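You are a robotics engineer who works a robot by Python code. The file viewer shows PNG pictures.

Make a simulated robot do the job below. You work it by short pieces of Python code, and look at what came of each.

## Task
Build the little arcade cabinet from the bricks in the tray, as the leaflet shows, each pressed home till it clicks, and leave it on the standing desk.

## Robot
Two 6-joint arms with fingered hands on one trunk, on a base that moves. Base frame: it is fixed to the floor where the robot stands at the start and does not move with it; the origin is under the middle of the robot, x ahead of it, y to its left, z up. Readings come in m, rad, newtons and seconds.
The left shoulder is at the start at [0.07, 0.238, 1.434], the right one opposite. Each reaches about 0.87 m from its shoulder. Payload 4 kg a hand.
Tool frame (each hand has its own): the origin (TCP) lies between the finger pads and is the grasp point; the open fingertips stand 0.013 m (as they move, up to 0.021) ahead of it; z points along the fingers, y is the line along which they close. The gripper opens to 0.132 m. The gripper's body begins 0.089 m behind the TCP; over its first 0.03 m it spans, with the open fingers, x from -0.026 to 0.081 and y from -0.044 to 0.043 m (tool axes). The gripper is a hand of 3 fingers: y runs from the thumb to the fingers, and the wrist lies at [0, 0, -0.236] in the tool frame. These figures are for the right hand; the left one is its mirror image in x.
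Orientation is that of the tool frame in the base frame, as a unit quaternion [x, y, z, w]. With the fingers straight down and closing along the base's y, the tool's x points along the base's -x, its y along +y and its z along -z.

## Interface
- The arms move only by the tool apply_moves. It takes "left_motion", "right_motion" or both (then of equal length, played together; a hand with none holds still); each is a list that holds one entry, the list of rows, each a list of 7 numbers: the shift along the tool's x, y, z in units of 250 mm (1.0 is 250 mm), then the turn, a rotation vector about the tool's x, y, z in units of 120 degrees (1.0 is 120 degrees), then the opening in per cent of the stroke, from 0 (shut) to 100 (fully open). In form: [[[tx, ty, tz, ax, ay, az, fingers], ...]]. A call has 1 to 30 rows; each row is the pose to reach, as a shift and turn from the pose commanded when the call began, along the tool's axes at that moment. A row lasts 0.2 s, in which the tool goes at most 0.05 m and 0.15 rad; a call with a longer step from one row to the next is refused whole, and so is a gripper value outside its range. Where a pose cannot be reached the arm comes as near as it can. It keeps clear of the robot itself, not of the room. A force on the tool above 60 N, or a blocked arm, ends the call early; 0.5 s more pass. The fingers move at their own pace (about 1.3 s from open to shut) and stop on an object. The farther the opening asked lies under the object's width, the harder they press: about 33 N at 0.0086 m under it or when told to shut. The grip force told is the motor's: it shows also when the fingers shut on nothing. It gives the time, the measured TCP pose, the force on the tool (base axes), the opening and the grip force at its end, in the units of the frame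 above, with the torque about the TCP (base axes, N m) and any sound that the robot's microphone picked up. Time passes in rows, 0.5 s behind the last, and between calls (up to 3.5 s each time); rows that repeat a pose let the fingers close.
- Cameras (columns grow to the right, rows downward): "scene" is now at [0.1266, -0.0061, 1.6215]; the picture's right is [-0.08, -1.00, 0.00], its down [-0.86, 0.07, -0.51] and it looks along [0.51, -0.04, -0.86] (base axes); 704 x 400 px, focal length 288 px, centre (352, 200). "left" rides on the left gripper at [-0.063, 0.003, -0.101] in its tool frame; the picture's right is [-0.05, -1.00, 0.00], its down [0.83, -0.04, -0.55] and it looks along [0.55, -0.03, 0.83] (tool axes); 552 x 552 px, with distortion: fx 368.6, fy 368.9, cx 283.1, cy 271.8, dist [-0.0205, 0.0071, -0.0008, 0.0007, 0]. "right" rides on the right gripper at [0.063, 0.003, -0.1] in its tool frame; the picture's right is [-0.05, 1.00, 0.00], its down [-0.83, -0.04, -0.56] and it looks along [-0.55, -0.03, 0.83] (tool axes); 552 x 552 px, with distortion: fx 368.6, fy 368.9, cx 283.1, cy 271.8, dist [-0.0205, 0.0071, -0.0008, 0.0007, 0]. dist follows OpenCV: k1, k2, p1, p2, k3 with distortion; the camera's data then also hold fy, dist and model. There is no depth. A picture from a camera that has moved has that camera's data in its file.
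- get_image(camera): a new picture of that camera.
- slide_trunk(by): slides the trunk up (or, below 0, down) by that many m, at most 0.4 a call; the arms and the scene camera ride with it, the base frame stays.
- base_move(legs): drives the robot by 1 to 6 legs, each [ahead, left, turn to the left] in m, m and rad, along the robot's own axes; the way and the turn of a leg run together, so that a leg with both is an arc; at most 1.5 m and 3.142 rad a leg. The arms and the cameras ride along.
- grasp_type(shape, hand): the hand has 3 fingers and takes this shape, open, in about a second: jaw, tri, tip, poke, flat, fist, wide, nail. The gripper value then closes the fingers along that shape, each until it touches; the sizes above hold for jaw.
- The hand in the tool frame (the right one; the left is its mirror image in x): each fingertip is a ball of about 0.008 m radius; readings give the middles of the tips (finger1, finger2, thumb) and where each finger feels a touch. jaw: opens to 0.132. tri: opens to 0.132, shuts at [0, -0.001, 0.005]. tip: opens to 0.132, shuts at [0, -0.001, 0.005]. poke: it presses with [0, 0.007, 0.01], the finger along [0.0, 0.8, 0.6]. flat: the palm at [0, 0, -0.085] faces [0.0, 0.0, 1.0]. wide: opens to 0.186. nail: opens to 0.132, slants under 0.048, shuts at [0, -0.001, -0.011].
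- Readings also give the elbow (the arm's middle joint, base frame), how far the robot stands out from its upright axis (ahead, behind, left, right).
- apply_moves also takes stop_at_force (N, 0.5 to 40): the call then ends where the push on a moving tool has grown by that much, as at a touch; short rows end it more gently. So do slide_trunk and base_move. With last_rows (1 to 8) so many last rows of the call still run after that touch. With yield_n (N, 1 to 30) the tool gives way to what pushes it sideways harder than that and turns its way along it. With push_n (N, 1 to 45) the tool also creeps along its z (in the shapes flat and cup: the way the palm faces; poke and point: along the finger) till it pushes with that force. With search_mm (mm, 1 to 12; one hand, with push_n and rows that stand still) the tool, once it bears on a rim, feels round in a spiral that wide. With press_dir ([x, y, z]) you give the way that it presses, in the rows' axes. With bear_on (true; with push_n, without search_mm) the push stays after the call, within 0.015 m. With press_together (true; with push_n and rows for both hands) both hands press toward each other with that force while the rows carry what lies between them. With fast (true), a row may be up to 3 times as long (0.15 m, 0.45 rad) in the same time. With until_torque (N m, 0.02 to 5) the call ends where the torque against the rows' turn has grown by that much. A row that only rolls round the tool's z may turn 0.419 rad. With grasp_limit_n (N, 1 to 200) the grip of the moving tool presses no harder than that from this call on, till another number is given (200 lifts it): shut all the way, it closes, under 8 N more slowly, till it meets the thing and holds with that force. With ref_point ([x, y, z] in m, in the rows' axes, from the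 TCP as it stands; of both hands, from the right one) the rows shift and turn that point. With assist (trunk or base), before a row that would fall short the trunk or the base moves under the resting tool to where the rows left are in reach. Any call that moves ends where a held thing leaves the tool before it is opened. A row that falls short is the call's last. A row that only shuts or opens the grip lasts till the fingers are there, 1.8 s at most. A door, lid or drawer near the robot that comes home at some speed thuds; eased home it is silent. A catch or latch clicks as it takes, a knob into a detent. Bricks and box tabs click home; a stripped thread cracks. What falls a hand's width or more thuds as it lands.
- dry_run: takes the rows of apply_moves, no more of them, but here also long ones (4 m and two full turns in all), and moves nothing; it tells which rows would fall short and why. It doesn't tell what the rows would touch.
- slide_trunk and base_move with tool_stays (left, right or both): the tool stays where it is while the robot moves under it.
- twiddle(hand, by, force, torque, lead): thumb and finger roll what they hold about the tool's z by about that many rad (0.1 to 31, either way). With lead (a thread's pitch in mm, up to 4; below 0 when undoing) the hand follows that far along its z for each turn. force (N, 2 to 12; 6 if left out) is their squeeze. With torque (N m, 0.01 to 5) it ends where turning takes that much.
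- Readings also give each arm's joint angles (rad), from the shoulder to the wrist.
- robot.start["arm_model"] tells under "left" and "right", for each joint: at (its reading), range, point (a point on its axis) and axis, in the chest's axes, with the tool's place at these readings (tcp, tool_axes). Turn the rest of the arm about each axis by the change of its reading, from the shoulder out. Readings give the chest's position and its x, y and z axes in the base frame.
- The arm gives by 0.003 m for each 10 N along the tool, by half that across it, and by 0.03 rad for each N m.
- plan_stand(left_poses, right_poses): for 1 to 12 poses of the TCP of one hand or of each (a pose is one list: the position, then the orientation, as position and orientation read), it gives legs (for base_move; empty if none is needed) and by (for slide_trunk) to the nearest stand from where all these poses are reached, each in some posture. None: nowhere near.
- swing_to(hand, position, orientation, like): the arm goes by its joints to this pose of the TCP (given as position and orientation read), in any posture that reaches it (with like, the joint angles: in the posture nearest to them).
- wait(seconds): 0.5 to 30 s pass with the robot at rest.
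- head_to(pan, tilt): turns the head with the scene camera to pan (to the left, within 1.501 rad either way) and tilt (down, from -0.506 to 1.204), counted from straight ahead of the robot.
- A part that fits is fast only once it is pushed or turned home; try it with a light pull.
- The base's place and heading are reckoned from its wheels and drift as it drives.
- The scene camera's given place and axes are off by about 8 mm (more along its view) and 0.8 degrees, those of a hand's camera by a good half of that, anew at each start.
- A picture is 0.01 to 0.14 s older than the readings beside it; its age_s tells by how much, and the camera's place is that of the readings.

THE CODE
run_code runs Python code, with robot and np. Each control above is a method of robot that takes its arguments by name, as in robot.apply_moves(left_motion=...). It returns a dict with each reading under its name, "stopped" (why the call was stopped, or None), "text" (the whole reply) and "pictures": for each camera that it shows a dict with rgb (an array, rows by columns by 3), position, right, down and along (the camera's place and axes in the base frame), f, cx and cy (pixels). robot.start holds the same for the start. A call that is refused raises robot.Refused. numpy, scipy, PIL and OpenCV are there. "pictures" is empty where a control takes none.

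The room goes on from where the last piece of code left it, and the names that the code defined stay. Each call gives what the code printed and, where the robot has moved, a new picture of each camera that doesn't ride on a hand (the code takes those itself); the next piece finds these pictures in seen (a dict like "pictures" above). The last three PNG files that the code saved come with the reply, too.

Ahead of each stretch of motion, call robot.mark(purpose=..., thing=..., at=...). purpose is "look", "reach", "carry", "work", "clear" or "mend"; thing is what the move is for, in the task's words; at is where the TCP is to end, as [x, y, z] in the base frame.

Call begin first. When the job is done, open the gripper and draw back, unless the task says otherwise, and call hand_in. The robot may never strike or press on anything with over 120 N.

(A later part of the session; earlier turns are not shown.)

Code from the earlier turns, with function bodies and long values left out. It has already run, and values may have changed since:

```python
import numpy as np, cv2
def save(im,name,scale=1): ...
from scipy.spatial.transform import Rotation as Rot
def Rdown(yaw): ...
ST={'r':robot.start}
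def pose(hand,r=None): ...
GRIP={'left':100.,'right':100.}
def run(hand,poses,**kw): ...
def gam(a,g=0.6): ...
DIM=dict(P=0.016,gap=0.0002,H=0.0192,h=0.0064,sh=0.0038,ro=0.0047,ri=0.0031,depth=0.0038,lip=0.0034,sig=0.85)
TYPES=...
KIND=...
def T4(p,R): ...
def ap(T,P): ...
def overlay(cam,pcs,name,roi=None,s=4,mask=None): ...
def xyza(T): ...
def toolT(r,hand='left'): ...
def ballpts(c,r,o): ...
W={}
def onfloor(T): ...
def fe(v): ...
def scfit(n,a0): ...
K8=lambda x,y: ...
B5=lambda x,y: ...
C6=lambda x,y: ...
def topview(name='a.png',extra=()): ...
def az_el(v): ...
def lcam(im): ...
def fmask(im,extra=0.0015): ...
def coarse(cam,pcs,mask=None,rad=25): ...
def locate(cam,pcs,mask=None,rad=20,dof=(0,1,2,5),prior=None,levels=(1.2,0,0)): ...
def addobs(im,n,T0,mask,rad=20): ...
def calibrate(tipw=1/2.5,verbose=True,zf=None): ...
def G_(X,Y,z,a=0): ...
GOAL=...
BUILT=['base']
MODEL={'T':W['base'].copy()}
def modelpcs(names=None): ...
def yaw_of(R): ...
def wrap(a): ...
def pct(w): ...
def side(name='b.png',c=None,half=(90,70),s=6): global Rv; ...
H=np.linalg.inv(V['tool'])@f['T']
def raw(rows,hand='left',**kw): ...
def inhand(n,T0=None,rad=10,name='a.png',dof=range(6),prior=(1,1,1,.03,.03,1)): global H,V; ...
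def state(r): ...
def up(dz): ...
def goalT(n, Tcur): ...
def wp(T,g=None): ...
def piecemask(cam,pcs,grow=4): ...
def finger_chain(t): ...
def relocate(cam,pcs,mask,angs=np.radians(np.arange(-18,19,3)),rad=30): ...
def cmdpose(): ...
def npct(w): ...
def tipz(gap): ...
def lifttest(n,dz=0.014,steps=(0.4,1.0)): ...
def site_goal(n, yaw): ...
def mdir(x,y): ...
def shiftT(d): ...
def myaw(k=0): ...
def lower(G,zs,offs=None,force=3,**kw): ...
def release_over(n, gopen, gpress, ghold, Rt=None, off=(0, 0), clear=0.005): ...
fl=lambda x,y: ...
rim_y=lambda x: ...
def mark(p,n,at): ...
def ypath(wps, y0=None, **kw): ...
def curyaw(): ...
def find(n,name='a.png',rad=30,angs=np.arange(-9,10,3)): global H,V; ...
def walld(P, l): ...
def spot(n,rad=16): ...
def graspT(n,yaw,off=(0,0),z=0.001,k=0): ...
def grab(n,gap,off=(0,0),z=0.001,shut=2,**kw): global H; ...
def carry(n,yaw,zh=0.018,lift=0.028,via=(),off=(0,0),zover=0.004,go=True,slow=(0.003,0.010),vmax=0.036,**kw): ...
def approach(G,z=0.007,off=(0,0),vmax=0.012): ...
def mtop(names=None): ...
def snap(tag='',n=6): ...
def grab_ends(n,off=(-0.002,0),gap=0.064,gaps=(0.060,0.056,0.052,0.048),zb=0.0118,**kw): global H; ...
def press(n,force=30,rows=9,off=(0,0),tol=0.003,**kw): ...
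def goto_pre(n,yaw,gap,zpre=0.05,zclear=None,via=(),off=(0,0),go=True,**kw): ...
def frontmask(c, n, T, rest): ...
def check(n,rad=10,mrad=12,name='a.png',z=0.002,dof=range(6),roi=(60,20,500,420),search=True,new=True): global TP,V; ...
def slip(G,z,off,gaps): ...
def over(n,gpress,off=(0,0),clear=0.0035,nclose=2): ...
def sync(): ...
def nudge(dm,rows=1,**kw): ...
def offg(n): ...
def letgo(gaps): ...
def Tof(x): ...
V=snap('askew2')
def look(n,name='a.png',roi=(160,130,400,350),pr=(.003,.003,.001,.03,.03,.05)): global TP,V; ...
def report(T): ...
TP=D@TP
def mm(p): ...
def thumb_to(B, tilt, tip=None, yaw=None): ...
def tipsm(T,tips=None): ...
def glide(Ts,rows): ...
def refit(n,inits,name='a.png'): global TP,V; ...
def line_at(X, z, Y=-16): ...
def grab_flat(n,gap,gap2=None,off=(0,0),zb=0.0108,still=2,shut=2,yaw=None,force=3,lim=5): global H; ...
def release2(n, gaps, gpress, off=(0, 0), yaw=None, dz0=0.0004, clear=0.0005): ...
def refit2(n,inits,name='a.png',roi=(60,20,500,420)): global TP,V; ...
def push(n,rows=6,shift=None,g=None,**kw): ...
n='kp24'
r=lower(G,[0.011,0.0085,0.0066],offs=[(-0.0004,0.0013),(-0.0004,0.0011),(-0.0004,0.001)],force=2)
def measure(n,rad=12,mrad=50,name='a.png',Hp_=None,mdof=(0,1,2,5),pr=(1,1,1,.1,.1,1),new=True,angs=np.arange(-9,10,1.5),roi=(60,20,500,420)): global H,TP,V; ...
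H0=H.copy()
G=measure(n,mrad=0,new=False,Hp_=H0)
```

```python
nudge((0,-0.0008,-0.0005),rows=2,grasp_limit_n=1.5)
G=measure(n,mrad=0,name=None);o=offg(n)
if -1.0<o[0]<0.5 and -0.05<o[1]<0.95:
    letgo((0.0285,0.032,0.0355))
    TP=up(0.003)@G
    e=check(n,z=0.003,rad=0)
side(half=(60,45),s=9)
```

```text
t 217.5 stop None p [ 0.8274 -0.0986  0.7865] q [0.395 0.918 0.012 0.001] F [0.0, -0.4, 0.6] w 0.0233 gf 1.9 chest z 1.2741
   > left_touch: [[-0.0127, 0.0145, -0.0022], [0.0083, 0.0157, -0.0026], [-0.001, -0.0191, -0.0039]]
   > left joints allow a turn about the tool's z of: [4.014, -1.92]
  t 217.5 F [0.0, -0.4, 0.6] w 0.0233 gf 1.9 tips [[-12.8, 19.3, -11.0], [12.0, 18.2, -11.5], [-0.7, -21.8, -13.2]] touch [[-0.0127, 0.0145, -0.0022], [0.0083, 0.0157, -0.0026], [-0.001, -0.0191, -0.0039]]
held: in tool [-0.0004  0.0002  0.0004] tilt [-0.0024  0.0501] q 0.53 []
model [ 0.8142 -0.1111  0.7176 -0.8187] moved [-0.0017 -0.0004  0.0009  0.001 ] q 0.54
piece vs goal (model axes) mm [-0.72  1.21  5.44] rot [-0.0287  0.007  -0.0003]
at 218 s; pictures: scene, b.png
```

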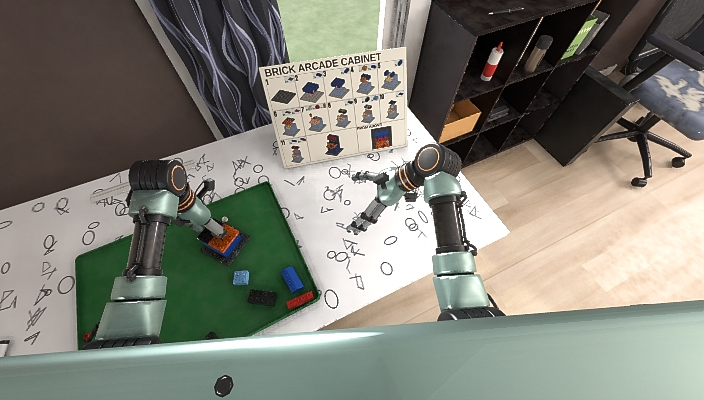

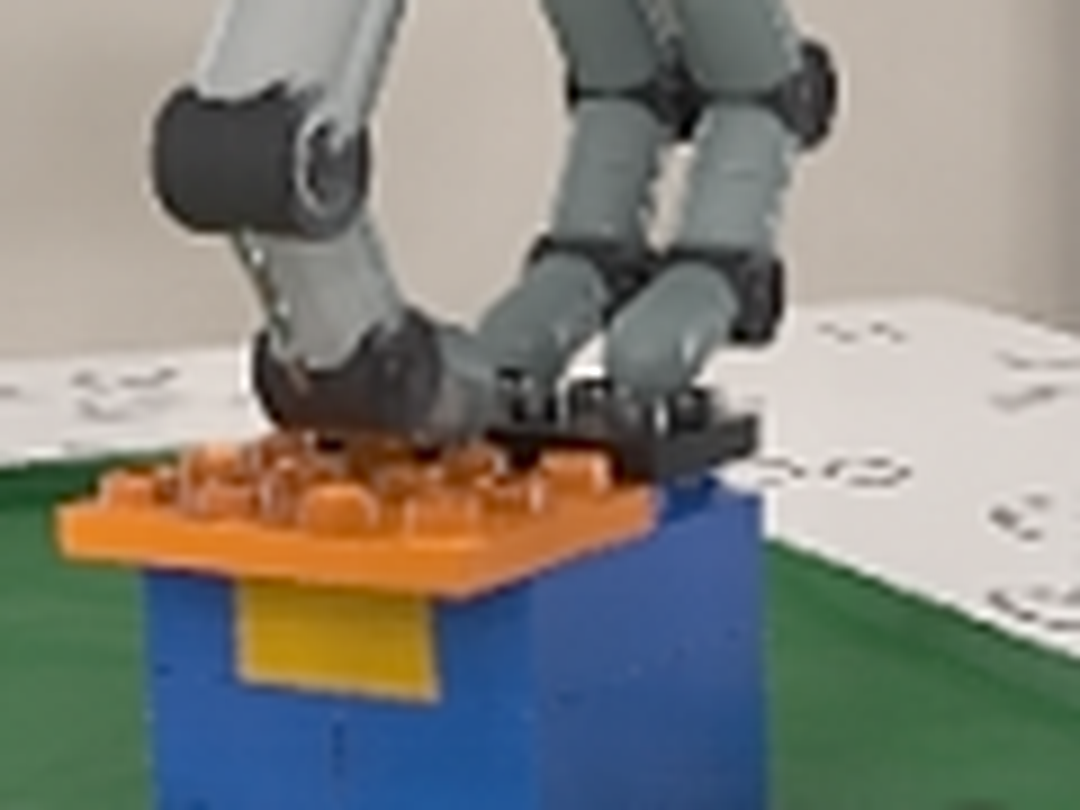

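```python
p0,R0_=pose('left');g=GRIP['left']
r=run('left',[(p0+[0,0,0.001],R0_,g),(p0+[0,0,0.001]+mdir(0.0003,-0.0007),R0_,g)]);state(r)
G=measure(n,mrad=0,name=None);o=offg(n)
if -1.1<o[0]<0.5 and -0.05<o[1]<1.0:
    letgo((0.0285,0.032,0.0355))
    TP=up(0.003)@G
    e=check(n,z=0.003,rad=0)
side(half=(60,45),s=9)
```

```text
t 218.3 stop None p [ 0.8283 -0.0996  0.7866] q [0.395 0.918 0.012 0.001] F [-0.7, 0.4, -0.4] w 0.0217 gf 1.5 chest z 1.2741
   > left_touch: [[-0.0106, 0.0134, -0.0042], [0.0089, 0.0147, -0.0027], [-0.0021, -0.0174, -0.0026]]
   > left joints allow a turn about the tool's z of: [4.014, -1.92]
  t 218.3 F [-0.7, 0.4, -0.4] w 0.0217 gf 1.5 tips [[-12.1, 17.6, -10.5], [11.8, 18.7, -10.2], [0.0, -21.8, -11.5]] touch [[-0.0106, 0.0134, -0.0042], [0.0089, 0.0147, -0.0027], [-0.0021, -0.0174, -0.0026]]
held: in tool [-0.001   0.      0.0002] tilt [0.002  0.0582] q 0.48 []
model [ 0.8137 -0.1115  0.7165 -0.8206] moved [-0.0005 -0.0004 -0.0011 -0.0019] q 0.55
piece vs goal (model axes) mm [0.81 0.61 6.34] rot [-0.0354  0.0026  0.0009]
at 218 s; pictures: scene, b.png
```

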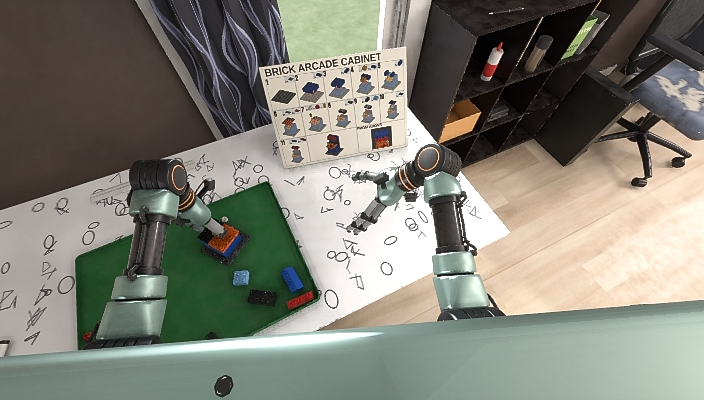

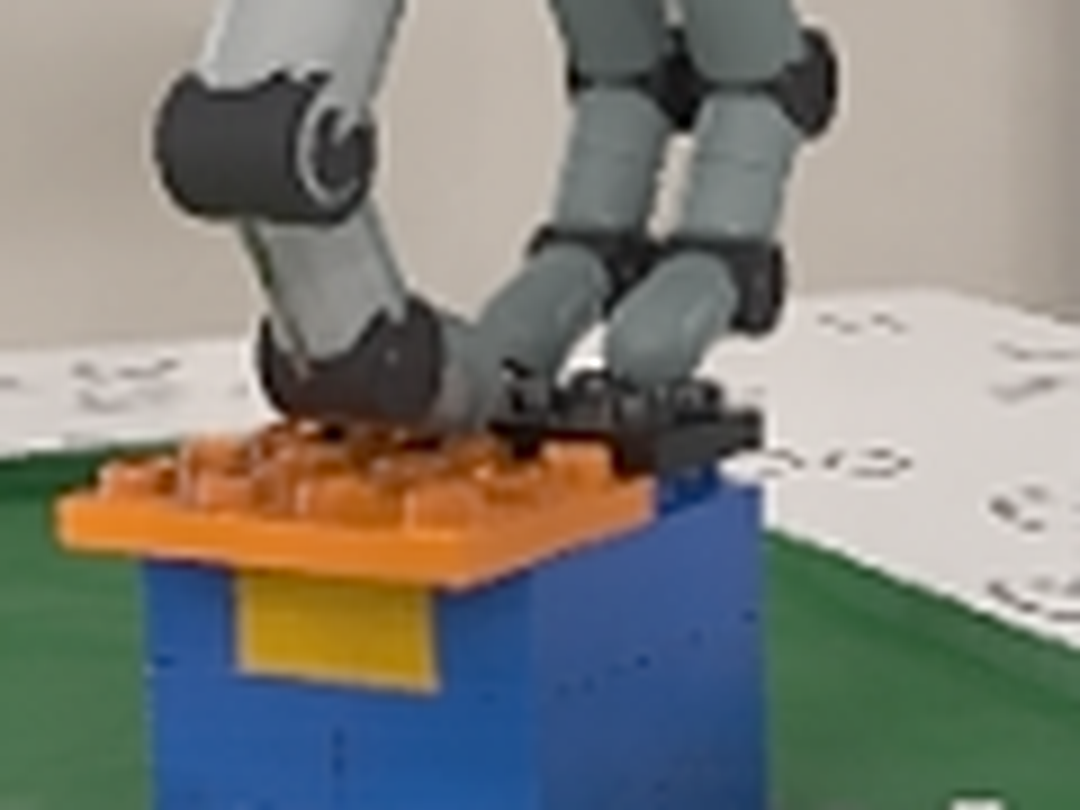

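```python
nudge((-0.0007,0,0))
G=measure(n,mrad=0,name=None);o=offg(n)
if -1.2<o[0]<0.6 and -0.05<o[1]<1.15:
    letgo((0.0285,0.032,0.0355))
    TP=up(0.003)@G
    e=check(n,z=0.003,rad=0)
side(half=(60,45),s=9)
```

```text
t 218.7 stop None p [ 0.8269 -0.0989  0.7864] q [0.395 0.918 0.012 0.001] F [-0.3, 0.0, 0.4] w 0.022 gf 1.8 chest z 1.2741
   > left_touch: [[-0.0099, 0.0127, -0.0051], [0.0096, 0.015, -0.0019], [-0.0019, -0.0183, -0.0028]]
   > left joints allow a turn about the tool's z of: [4.014, -1.92]
  t 218.7 F [-0.3, 0.0, 0.4] w 0.022 gf 1.8 tips [[-12.1, 17.6, -10.5], [11.8, 18.7, -10.2], [0.0, -21.8, -11.5]] touch [[-0.0099, 0.0127, -0.0051], [0.0096, 0.015, -0.0019], [-0.0019, -0.0183, -0.0028]]
held: in tool [-0.0009 -0.      0.0005] tilt [-0.0008  0.0629] q 0.53 []
model [ 0.8142 -0.1109  0.717  -0.8197] moved [0.0005 0.0006 0.0005 0.0009] q 0.55
piece vs goal (model axes) mm [-0.54  0.25  6.06] rot [-0.0404  0.0069 -0.0002]
t 220.8 stop None p [ 0.8271 -0.0987  0.7867] q [0.395 0.918 0.012 0.001] F [0.5, 0.5, 0.4] w 0.0369 gf 0.0 chest z 1.2741
   > left_mean force: [0.26, -0.21, 0.65]
   > left_touch: [-, -, [-0.0019, -0.0229, -0.0034]]
   > right_mean force: [-0.16, -0.19, 0.26]
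   > left joints allow a turn about the tool's z of: [4.014, -1.92]
  t 220.8 F [0.5, 0.5, 0.4] w 0.0369 gf 0.0 tips [[-11.3, 26.2, -10.9], [11.7, 27.2, -11.4], [0.2, -28.5, -11.7]] touch [None, None, [-0.0019, -0.0229, -0.0034]]
model [ 0.8143 -0.1109  0.7171 -0.8212] q 0.55 | off goal (model axes) mm [-1.    0.15  2.95] rot [-0.0154  0.0728 -0.008 ] q -0.02 []
at 221 s; pictures: scene, a.png, b.png
```

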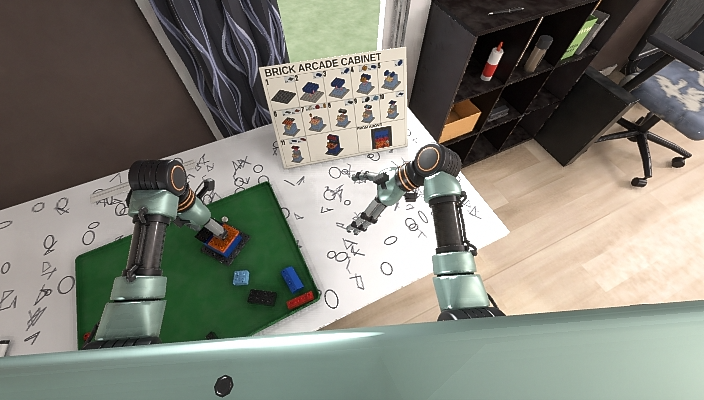

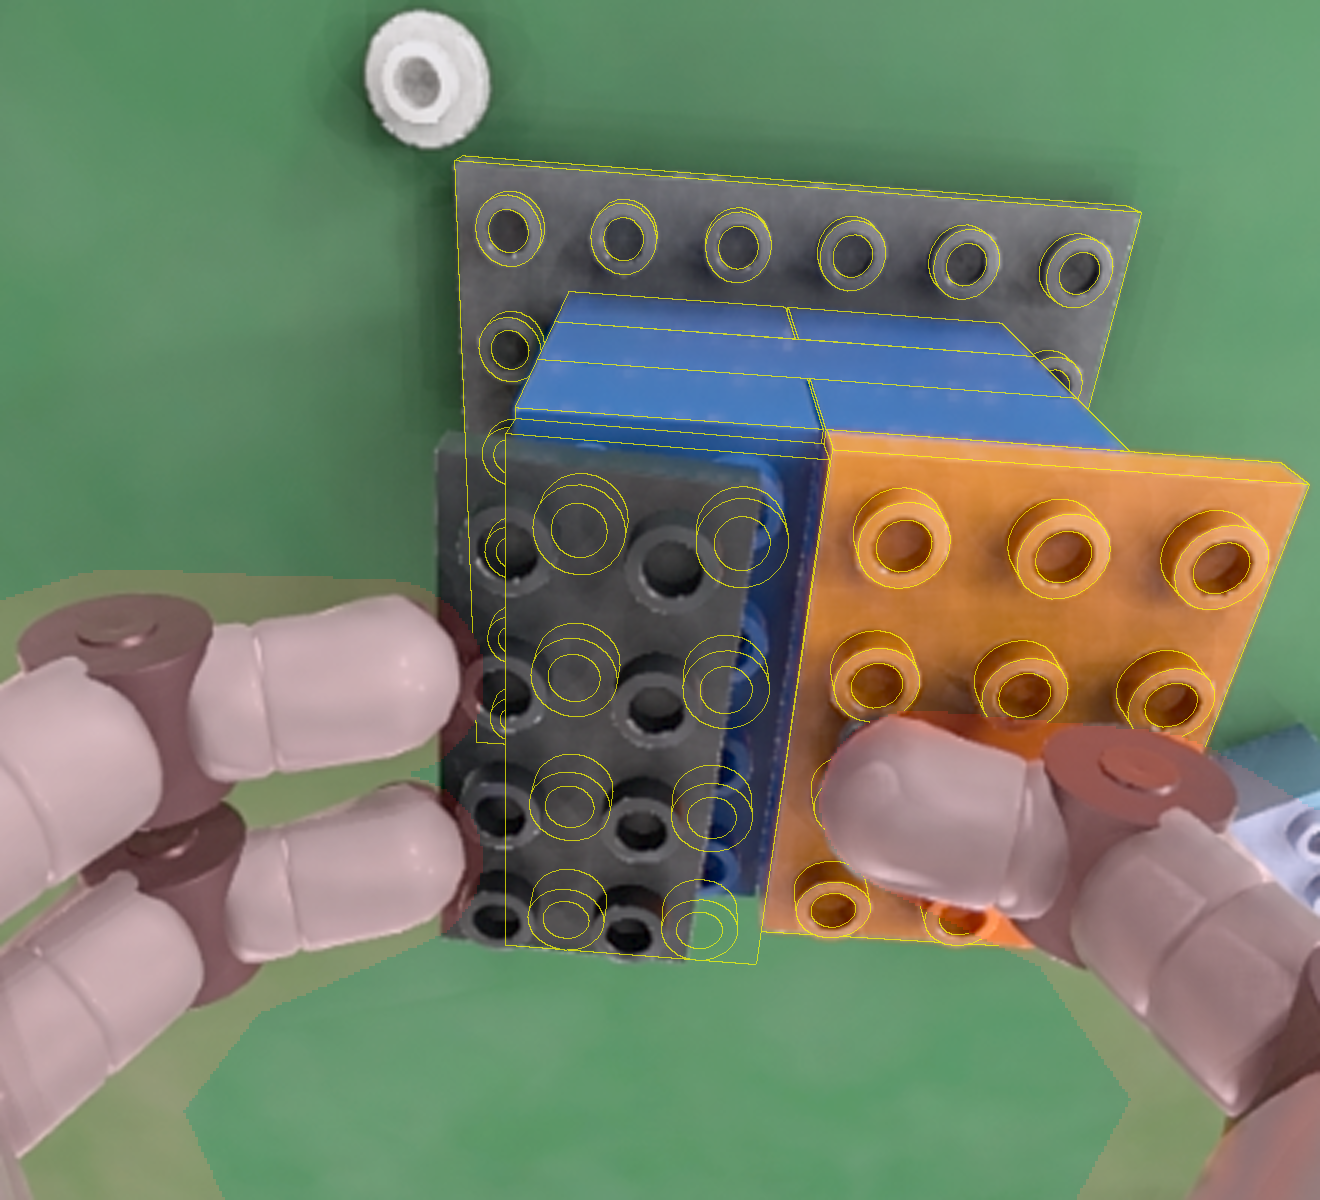

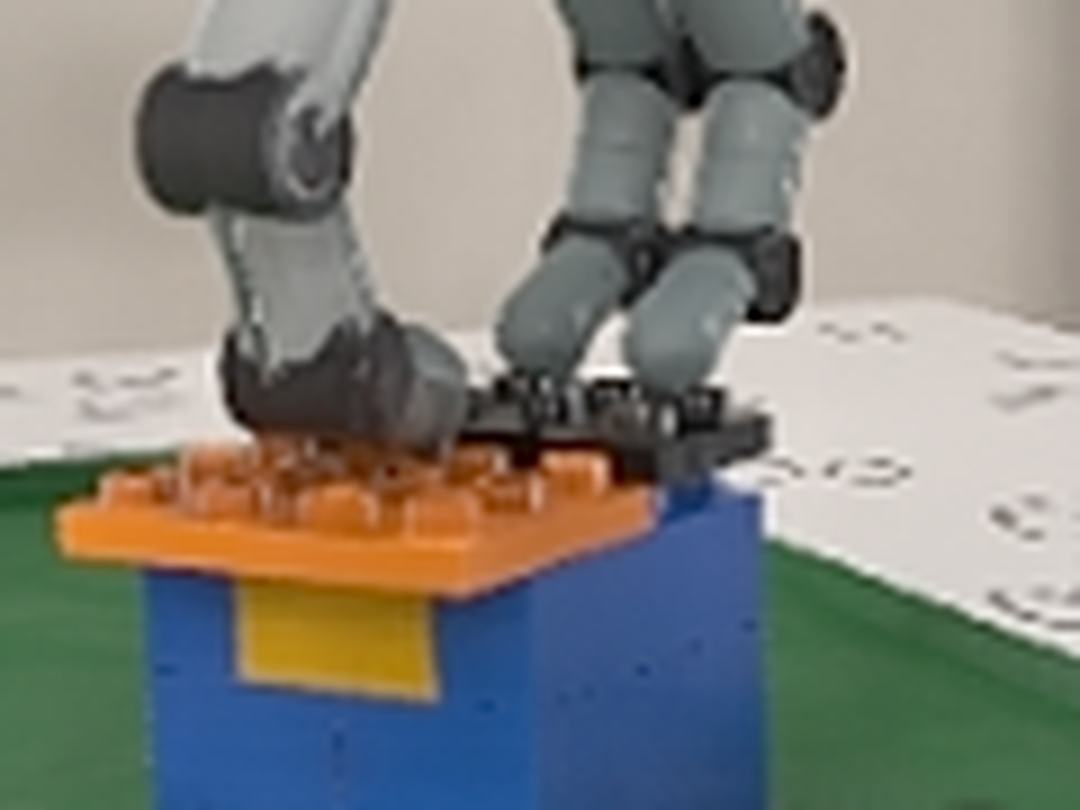

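```python
Gm=GOAL[n]
E=refit2(n,[(0,dy,z,rx,0,0) for dy in(6,7.5) for z,rx in((5,0),(5,0.08),(4,0))],roi=(100,120,420,380))
Tt=np.linalg.inv(V['tool'])@TP;print('in tool',Tt[:3,3],Tt[:3,2])
print('tips in piece',np.round(ap(np.linalg.inv(TP)@V['tool'],np.array(ST['r']['left_fingertips']))*1000,1))
save(gam(V['rgb'][200:340,150:290],0.55),'b.png',8)
```

```text
model [ 0.8142 -0.1109  0.7171 -0.8212] 0.56
q 0.49008954 off [-1.96  7.62  4.13] rot [-0.0086  0.0005 -0.0463]
tips [[9.6, 42.5, 18.3], [-13.4, 43.3, 18.9], [-1.5, -12.3, 17.9]]
in tool [0.0003 0.0071 0.0029] [ 0.0054  0.031  -0.9995]
tips in piece [[ 10.7  19.2  14.3]
 [-12.3  19.   15. ]
 [  2.1 -36.   13.5]]
at 221 s; pictures: a.png, b.png
```

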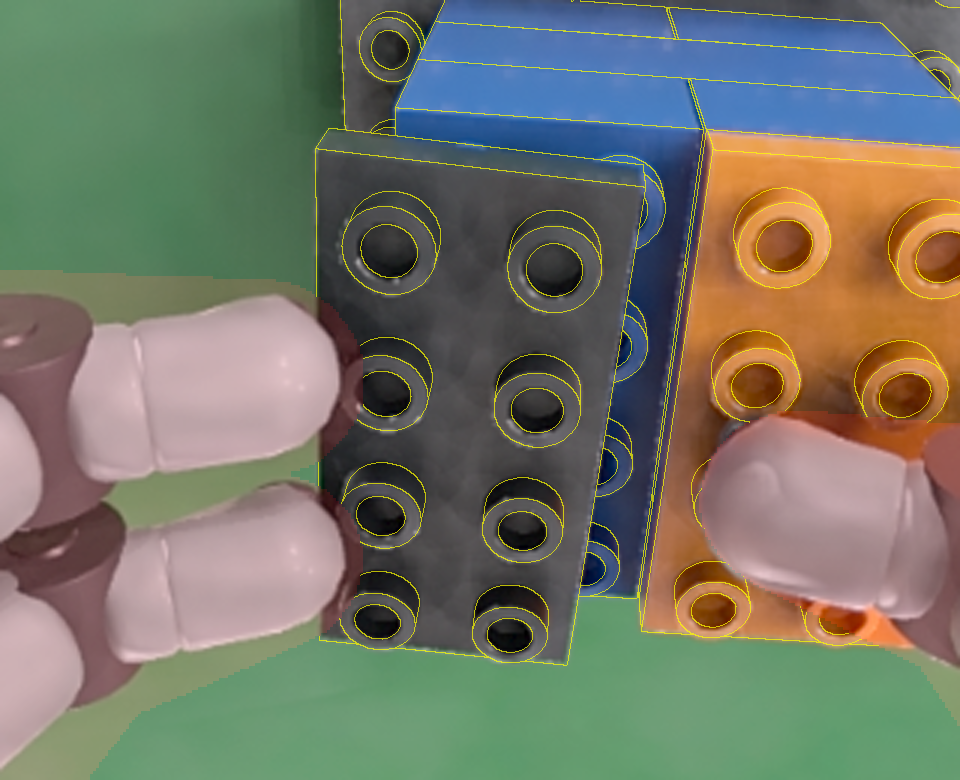

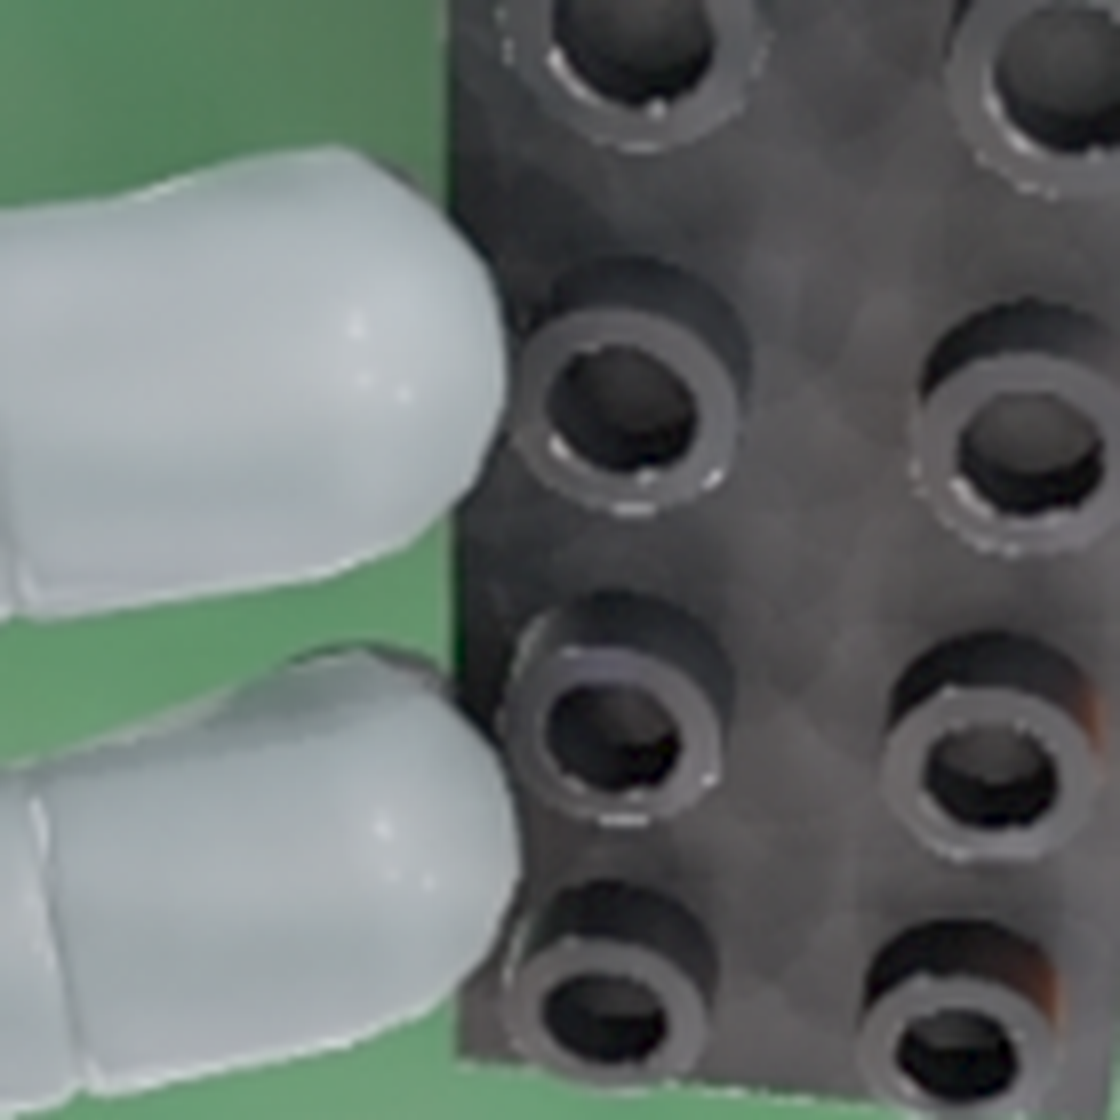

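```python
mark('mend',n,pose('left')[0])
fm_=np.array(ST['r']['left_fingertips'])[:2].mean(0);Pf=ap(V['tool'],fm_)
Rt=Rdown(myaw(0))@Rot.from_rotvec([0.015,0,0]).as_matrix()
ps=[]
for u,w in ((0,0.0355),(0.2,0.0325),(0.45,0.029),(0.75,0.0255),(1,0.022)):
    ps.append((Pf-Rt@fm_+mdir(0.0017*u,0),Rt,pct(w)))
print(tipsm(T4(ps[0][0],Rt)))
r=run('left',ps);state(r)
E=refit2(n,[(0,dy,z,0,0,0) for dy in(0.2,1.5,3) for z in(3.2,4)],roi=(100,120,420,380));side(half=(60,45),s=9)
```

```text
[[9.6, 42.4, 18.4], [-13.4, 43.4, 18.9], [-1.9, -12.3, 20.0]]
t 224.4 stop None p [ 0.8283 -0.0998  0.7887] q [ 0.4    0.917 -0.005 -0.003] F [-0.5, 0.2, 0.0] w 0.0243 gf 1.7 chest z 1.2741
   > left joints allow a turn about the tool's z of: [4.014, -1.92]
  t 224.4 F [-0.5, 0.2, 0.0] w 0.0243 gf 1.7 tips [[-11.9, 19.5, -10.5], [11.4, 19.1, -11.0], [-0.6, -21.5, -11.3]] touch None
model [ 0.8144 -0.1108  0.7174 -0.8215] 0.55
q 0.4007632 off [1.75 1.93 7.  ] rot [-0.0117 -0.0372 -0.0125]
tips [[11.9, 35.3, 18.1], [-11.4, 35.0, 18.6], [0.6, -5.6, 19.4]]
at 224 s; pictures: scene, a.png, b.png
```

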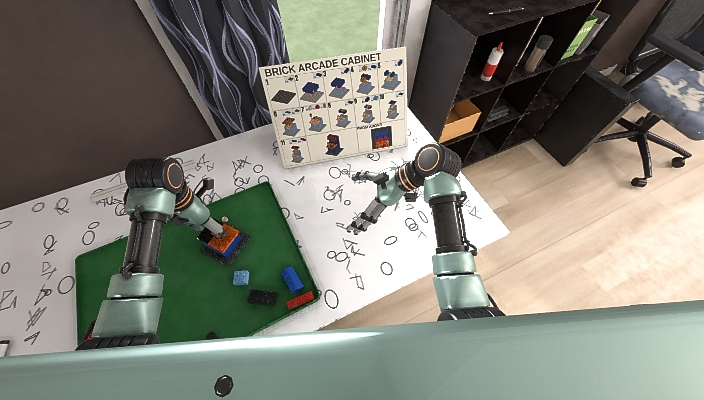

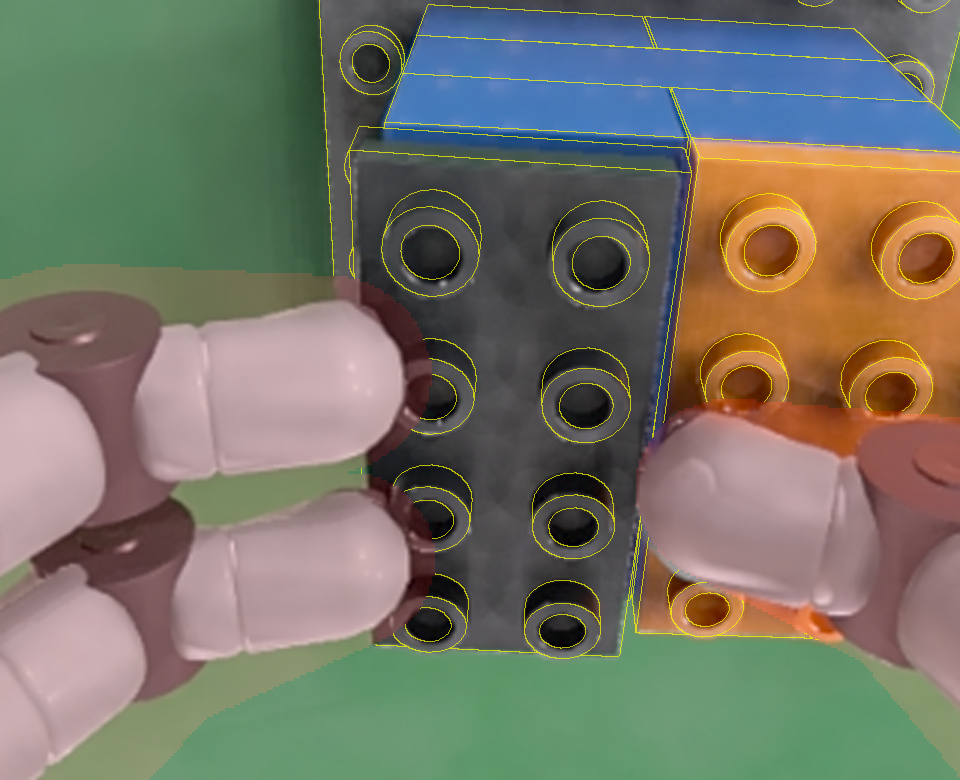

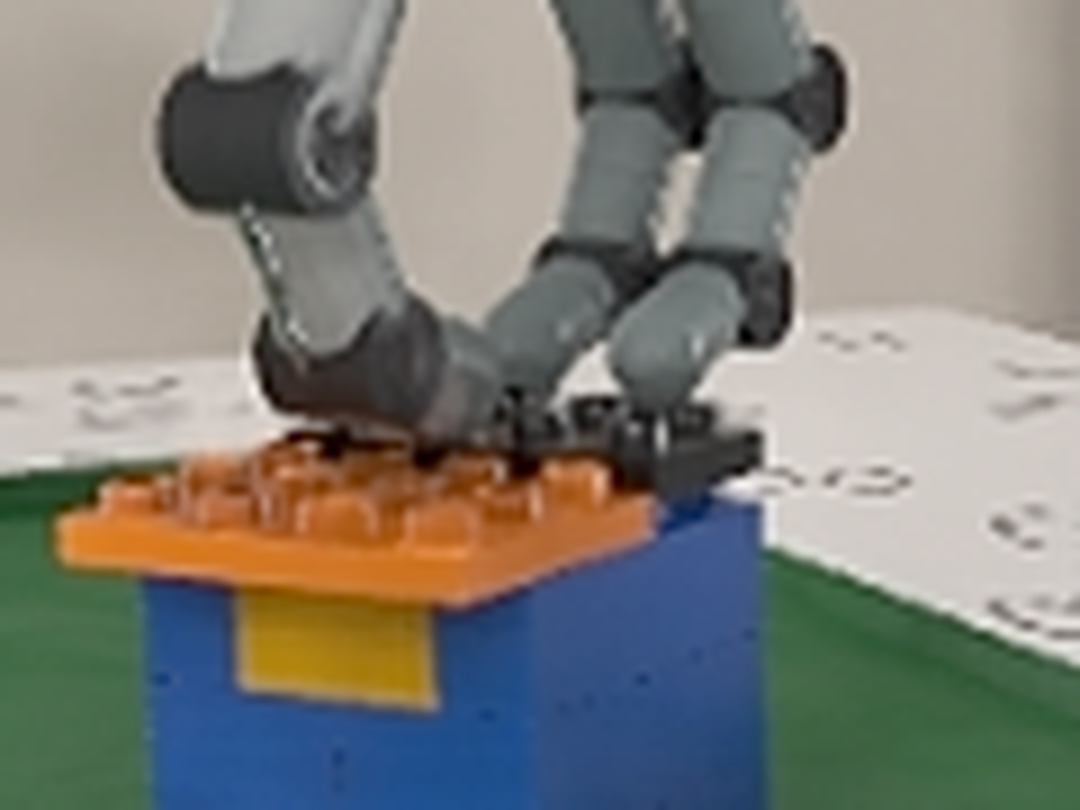

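```python
def flatfit(n,zs=(3.2,4.0),dxs=(-1.5,0,1.5),dys=(0,2),name='a.png',roi=(100,120,420,380),new=False):
    global V,TP
    if new:
        V=snap(n);c=lcam(V)
        g=locate(c,modelpcs(),fmask(V)&piecemask(c,[(KIND[n],TP)],10),14,prior=[.003,.003,.0015,1,1,.03],levels=(2,1.2,0,0));MODEL['T']=g['D']@MODEL['T'];print('model',xyza(MODEL['T']),round(float(g['q']),2))
    c=lcam(V);mk=fmask(V);Gp=GOAL[n];res=[]
    for z in zs:
        fs=[locate(c,[(KIND[n],MODEL['T']@shiftT(np.array([dx,dy,z])/1000)@Gp)],mk,0,dof=(0,1,5),levels=(1.2,0,0)) for dx in dxs for dy in dys]
        f=max(fs,key=lambda f:f['q']);E=np.linalg.inv(MODEL['T'])@f['T'];res.append(f)
        print('z',z,'q',round(float(f['q']),3),'off',np.round((E[:3,3]-Gp[:3,3])*1000,2),'yaw',round(wrap(xyza(E)[3]-xyza(Gp)[3]),4))
    TP=max(res,key=lambda f:f['q'])['T']
    if name: overlay(c,[(KIND[n],TP)],name,roi=roi,s=3,mask=mk)
flatfit(n,zs=(3.2,4.0,5.0))
```

```text
z 3.2 q 0.538 off [-1.14  1.96  3.2 ] yaw -0.0105
z 4.0 q 0.549 off [-0.62  1.95  4.  ] yaw -0.0101
z 5.0 q 0.488 off [-0.01  1.97  5.  ] yaw -0.0085
at 224 s; pictures: a.png
```

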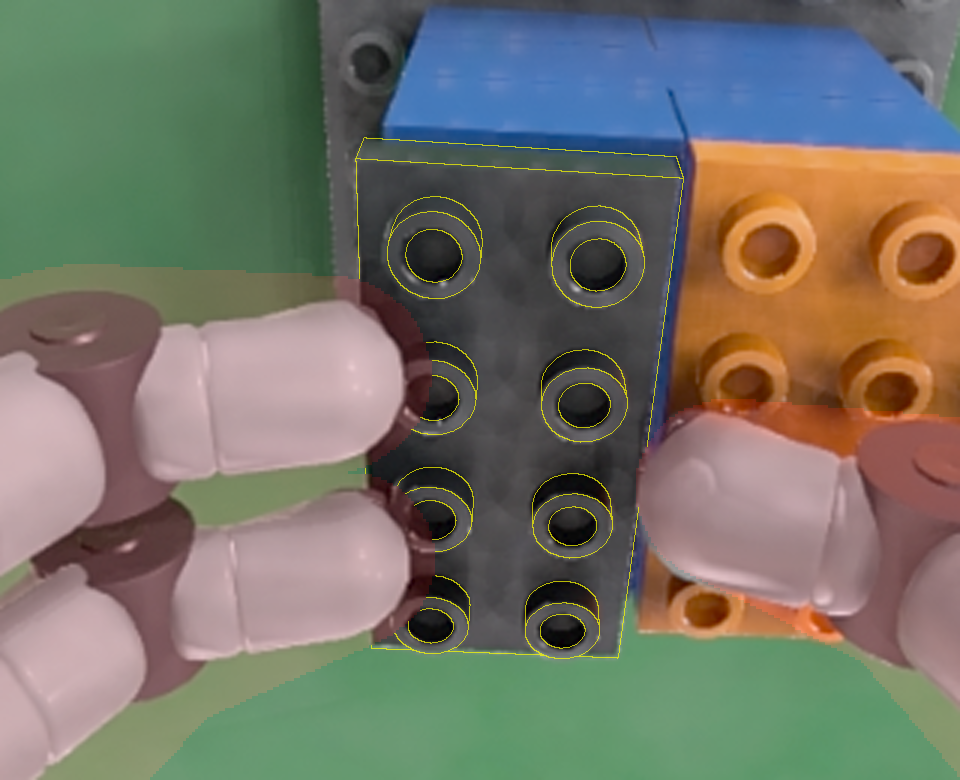

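```python
r=letgo((0.019,0.019))
flatfit(n,zs=(3.2,4.0),dys=(0,1),dxs=(-0.7,),new=True);side(half=(60,45),s=9)
```

```text
t 225.4 stop None p [ 0.8283 -0.0998  0.7887] q [ 0.4    0.917 -0.005 -0.003] F [0.3, 0.2, -0.7] w 0.0207 gf 0.2 chest z 1.2741
   > left_mean force: [0.21, 0.05, 0.18]
   > right_mean force: [-0.03, 0.03, 0.12]
   > left joints allow a turn about the tool's z of: [4.014, -1.92]
  t 225.4 F [0.3, 0.2, -0.7] w 0.0207 gf 0.2 tips [[-12.2, 18.3, -10.7], [12.0, 17.8, -10.5], [0.0, -18.6, -12.0]] touch None
model [ 0.8144 -0.1108  0.7173 -0.8222] 0.57
z 3.2 q 0.487 off [-0.26  0.08  3.2 ] yaw 0.0015
z 4.0 q 0.467 off [0.24 0.1  4.  ] yaw 0.0028
at 225 s; pictures: scene, a.png, b.png
```

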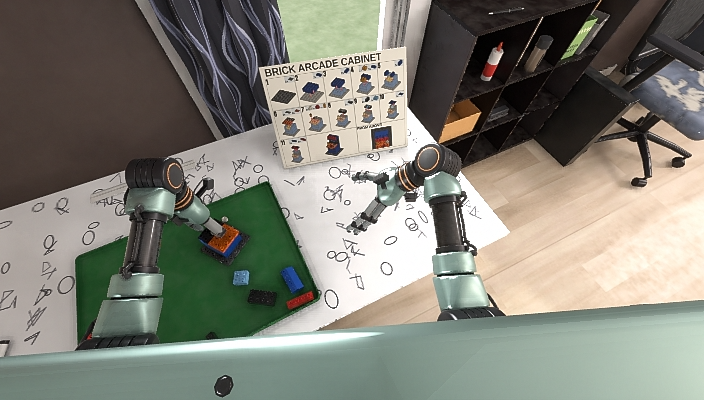

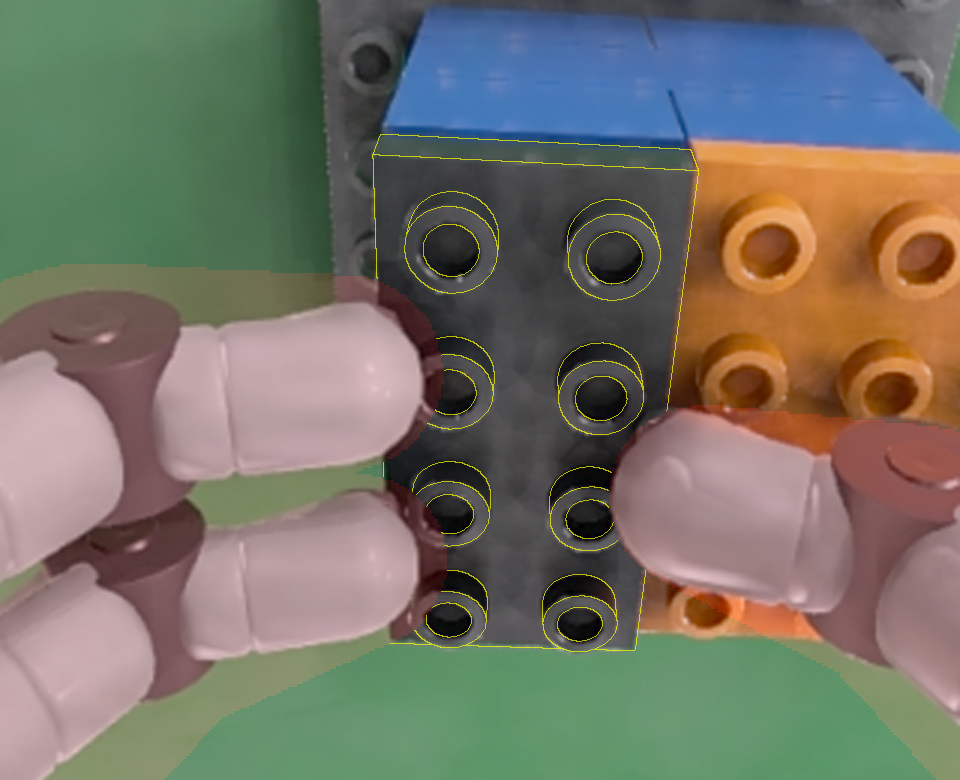

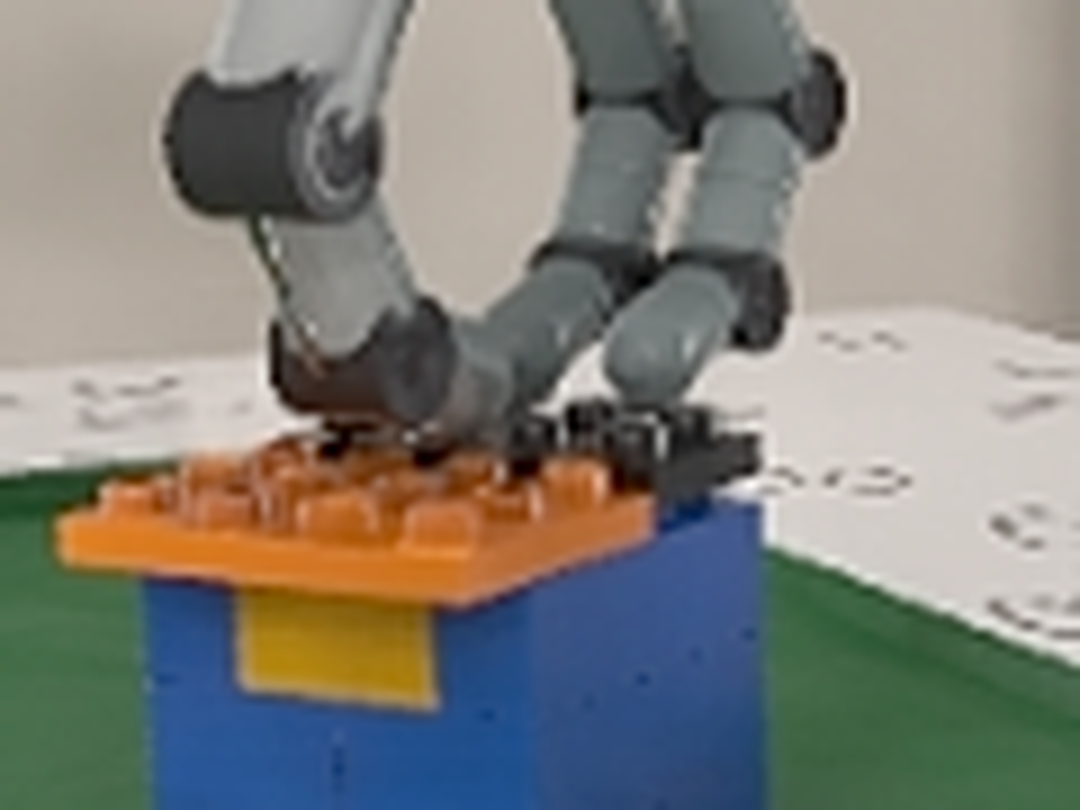

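```python
def over(n,gpress,off=(0,0),clear=0.0,nclose=2,yaw=None,**kw):
    G=goalT(n,TP);hgt=DIM[TYPES[KIND[n]][2]];p0,R0_=sync();g=GRIP['left']
    Rt=Rdown(min((xyza(G)[3]+k*np.pi/2 for k in range(-4,5)),key=lambda a:abs(wrap(a-yaw_of(R0_))))) if yaw is None else Rdown(yaw)
    c=np.array([*(G[:2,3]+mdir(*off)[:2]),G[2,3]+0.0032+hgt+0.004+clear])+Rt@np.array([0,0.0012,0])
    hi=c+[0,0,0.0005]
    ps=[(np.array([*p0[:2],max(p0[2],hi[2]-0.001)]),R0_,g),(hi,Rt,g)]
    for i in range(1,nclose+1): ps.append((hi+(c-hi)*i/nclose,Rt,g+(pct(gpress)-g)*i/nclose))
    mark('work',n,c-[0,0,0.01]);r=run('left',ps,**kw);state(r);return r
r=over(n,0.009,grasp_limit_n=8)
flatfit(n,zs=(3.2,),dys=(0,),dxs=(0,),new=True,name=None);o=offg(n)
print(tipsm(V['tool']))
if np.abs(o[:2]).max()<0.9:
    Tm=np.linalg.inv(MODEL['T'])@V['tool'];sh=mdir(0-Tm[0,3],0.0172-Tm[1,3]);print(sh)
    r=push(32,rows=10,shift=sh if np.linalg.norm(sh)>0.0012 else None);ok='click' in r['text'];print(ok)
    flatfit(n,zs=(-0.4,1.5,3),dys=(0,),dxs=(0,),new=True)
side(half=(60,45),s=9)
```

```text
t 228.2 stop None p [ 0.8281 -0.0987  0.7938] q [0.4   0.917 0.    0.001] F [0.4, 0.7, -0.2] w 0.0094 gf 0.1 chest z 1.2741
   > left joints allow a turn about the tool's z of: [4.014, -1.92]
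  t 228.2 F [0.4, 0.7, -0.2] w 0.0094 gf 0.1 tips [[-11.6, 12.6, -11.2], [11.8, 12.3, -11.2], [0.6, -14.2, -11.8]] touch None
model [ 0.8146 -0.1108  0.7168 -0.822 ] 0.61
z 3.2 q 0.31 off [-0.18  0.05  3.2 ] yaw 0.0021
[[11.8, 30.0, 26.0], [-11.6, 29.7, 26.0], [-0.5, 3.2, 26.6]]
[-0.0002 -0.      0.    ]
t 230.4 stop None p [ 0.8319 -0.0969  0.7811] q [0.4   0.916 0.003 0.008] F [-0.1, 6.8, 30.8] w 0.011 gf 8.0 chest z 1.275
   > left_mean force: [-0.32, 3.64, 20.1]
   > left_touch: [[-0.0064, 0.0074, -0.0078], [0.0104, 0.0069, -0.0078], [-0.0036, -0.01, -0.0092]]
   > right_mean force: [-0.09, -0.07, 0.14]
   > left joints allow a turn about the tool's z of: [4.014, -1.92]
   > heard: click
   tips [[-0.012, 0.0095, -0.0151], [0.0129, 0.0098, -0.0159], [0.0, -0.0085, -0.0169]]
  t 230.4 F [-0.1, 6.8, 30.8] w 0.011 gf 8.0 tips [[-12.0, 9.5, -15.1], [12.9, 9.8, -15.9], [0.0, -8.5, -16.9]] touch [[-0.0064, 0.0074, -0.0078], [0.0104, 0.0069, -0.0078], [-0.0036, -0.01, -0.0092]]
True
model [ 0.8144 -0.1119  0.7169 -0.8234] 0.54
z -0.4 q 0.275 off [-0.16 -0.2  -0.4 ] yaw 0.0007
z 1.5 q 0.146 off [ 0.99 -0.04  1.5 ] yaw 0.0011
z 3 q 0.059 off [0.05 0.06 3.  ] yaw 0.0049
at 231 s; pictures: scene, a.png, b.png
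```

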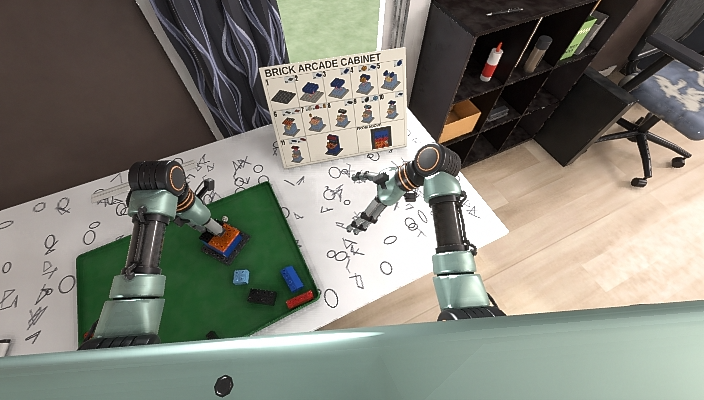

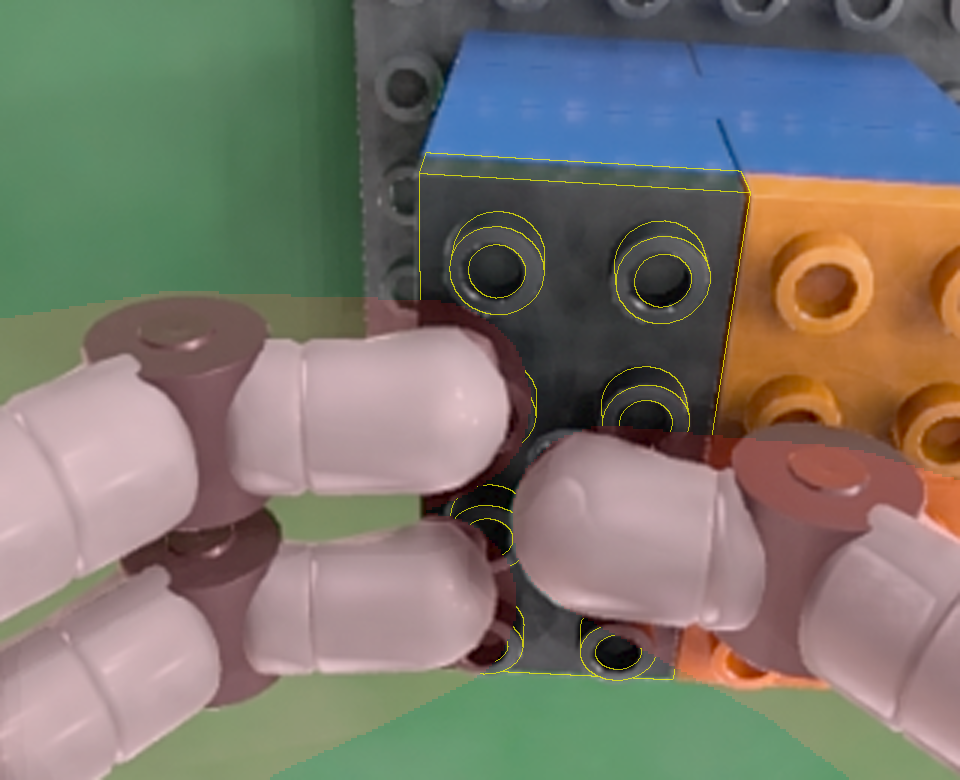

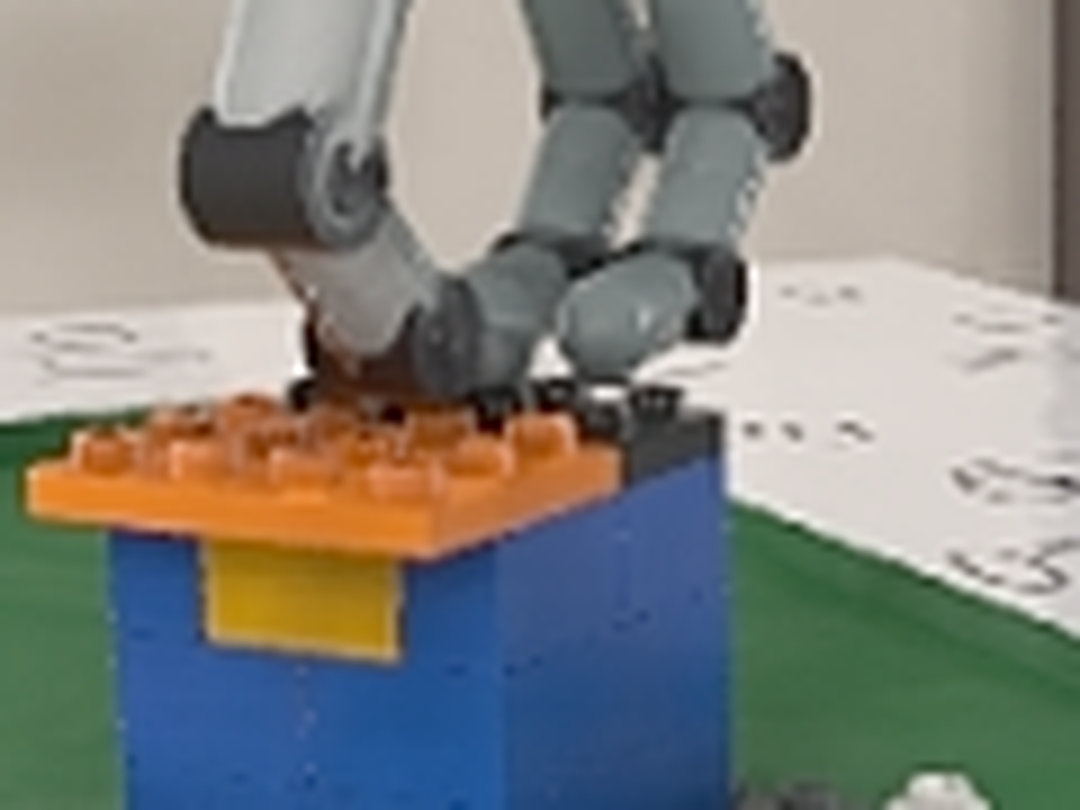

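```python
BUILT.append('kp24');n='white'
r=goto_pre(n,myaw(0)+0.26,0.022,zpre=0.082)
if r['stopped'] is None:
    find(n)
    c=lcam(V);g=locate(c,modelpcs(),fmask(V),14,prior=[.003,.003,.0015,1,1,.03],levels=(2,1.2,0,0));MODEL['T']=g['D']@MODEL['T'];print(xyza(MODEL['T']),g['q'])
    print(np.linalg.inv(MODEL['T'])@W[n][:,3])
```

```text
commanded - measured [-0.0017 -0.0016 -0.0158]
t 232.1 stop None p [ 0.8921 -0.1179  0.7983] q [ 0.278  0.96  -0.005 -0.009] F [-0.4, 0.2, -0.5] w 0.0208 gf 0.0 chest z 1.273
   > left joints allow a turn about the tool's z of: [4.189, -1.745]
  t 232.1 F [-0.4, 0.2, -0.5] w 0.0208 gf 0.0 tips [[-11.9, 19.0, -11.0], [12.3, 19.1, -10.4], [-0.4, -20.2, -11.5]] touch None
white [ 0.8916 -0.118   0.7174 -1.7936] was [ 0.892  -0.118   0.7167 -1.7936] q 0.85 sig [0.0001 0.0001 0.0003]
[ 0.8149 -0.1123  0.7185 -0.8226] 0.7092594
[ 0.0563  0.0524 -0.0012  1.    ]
at 232 s; pictures: scene, a.png
```

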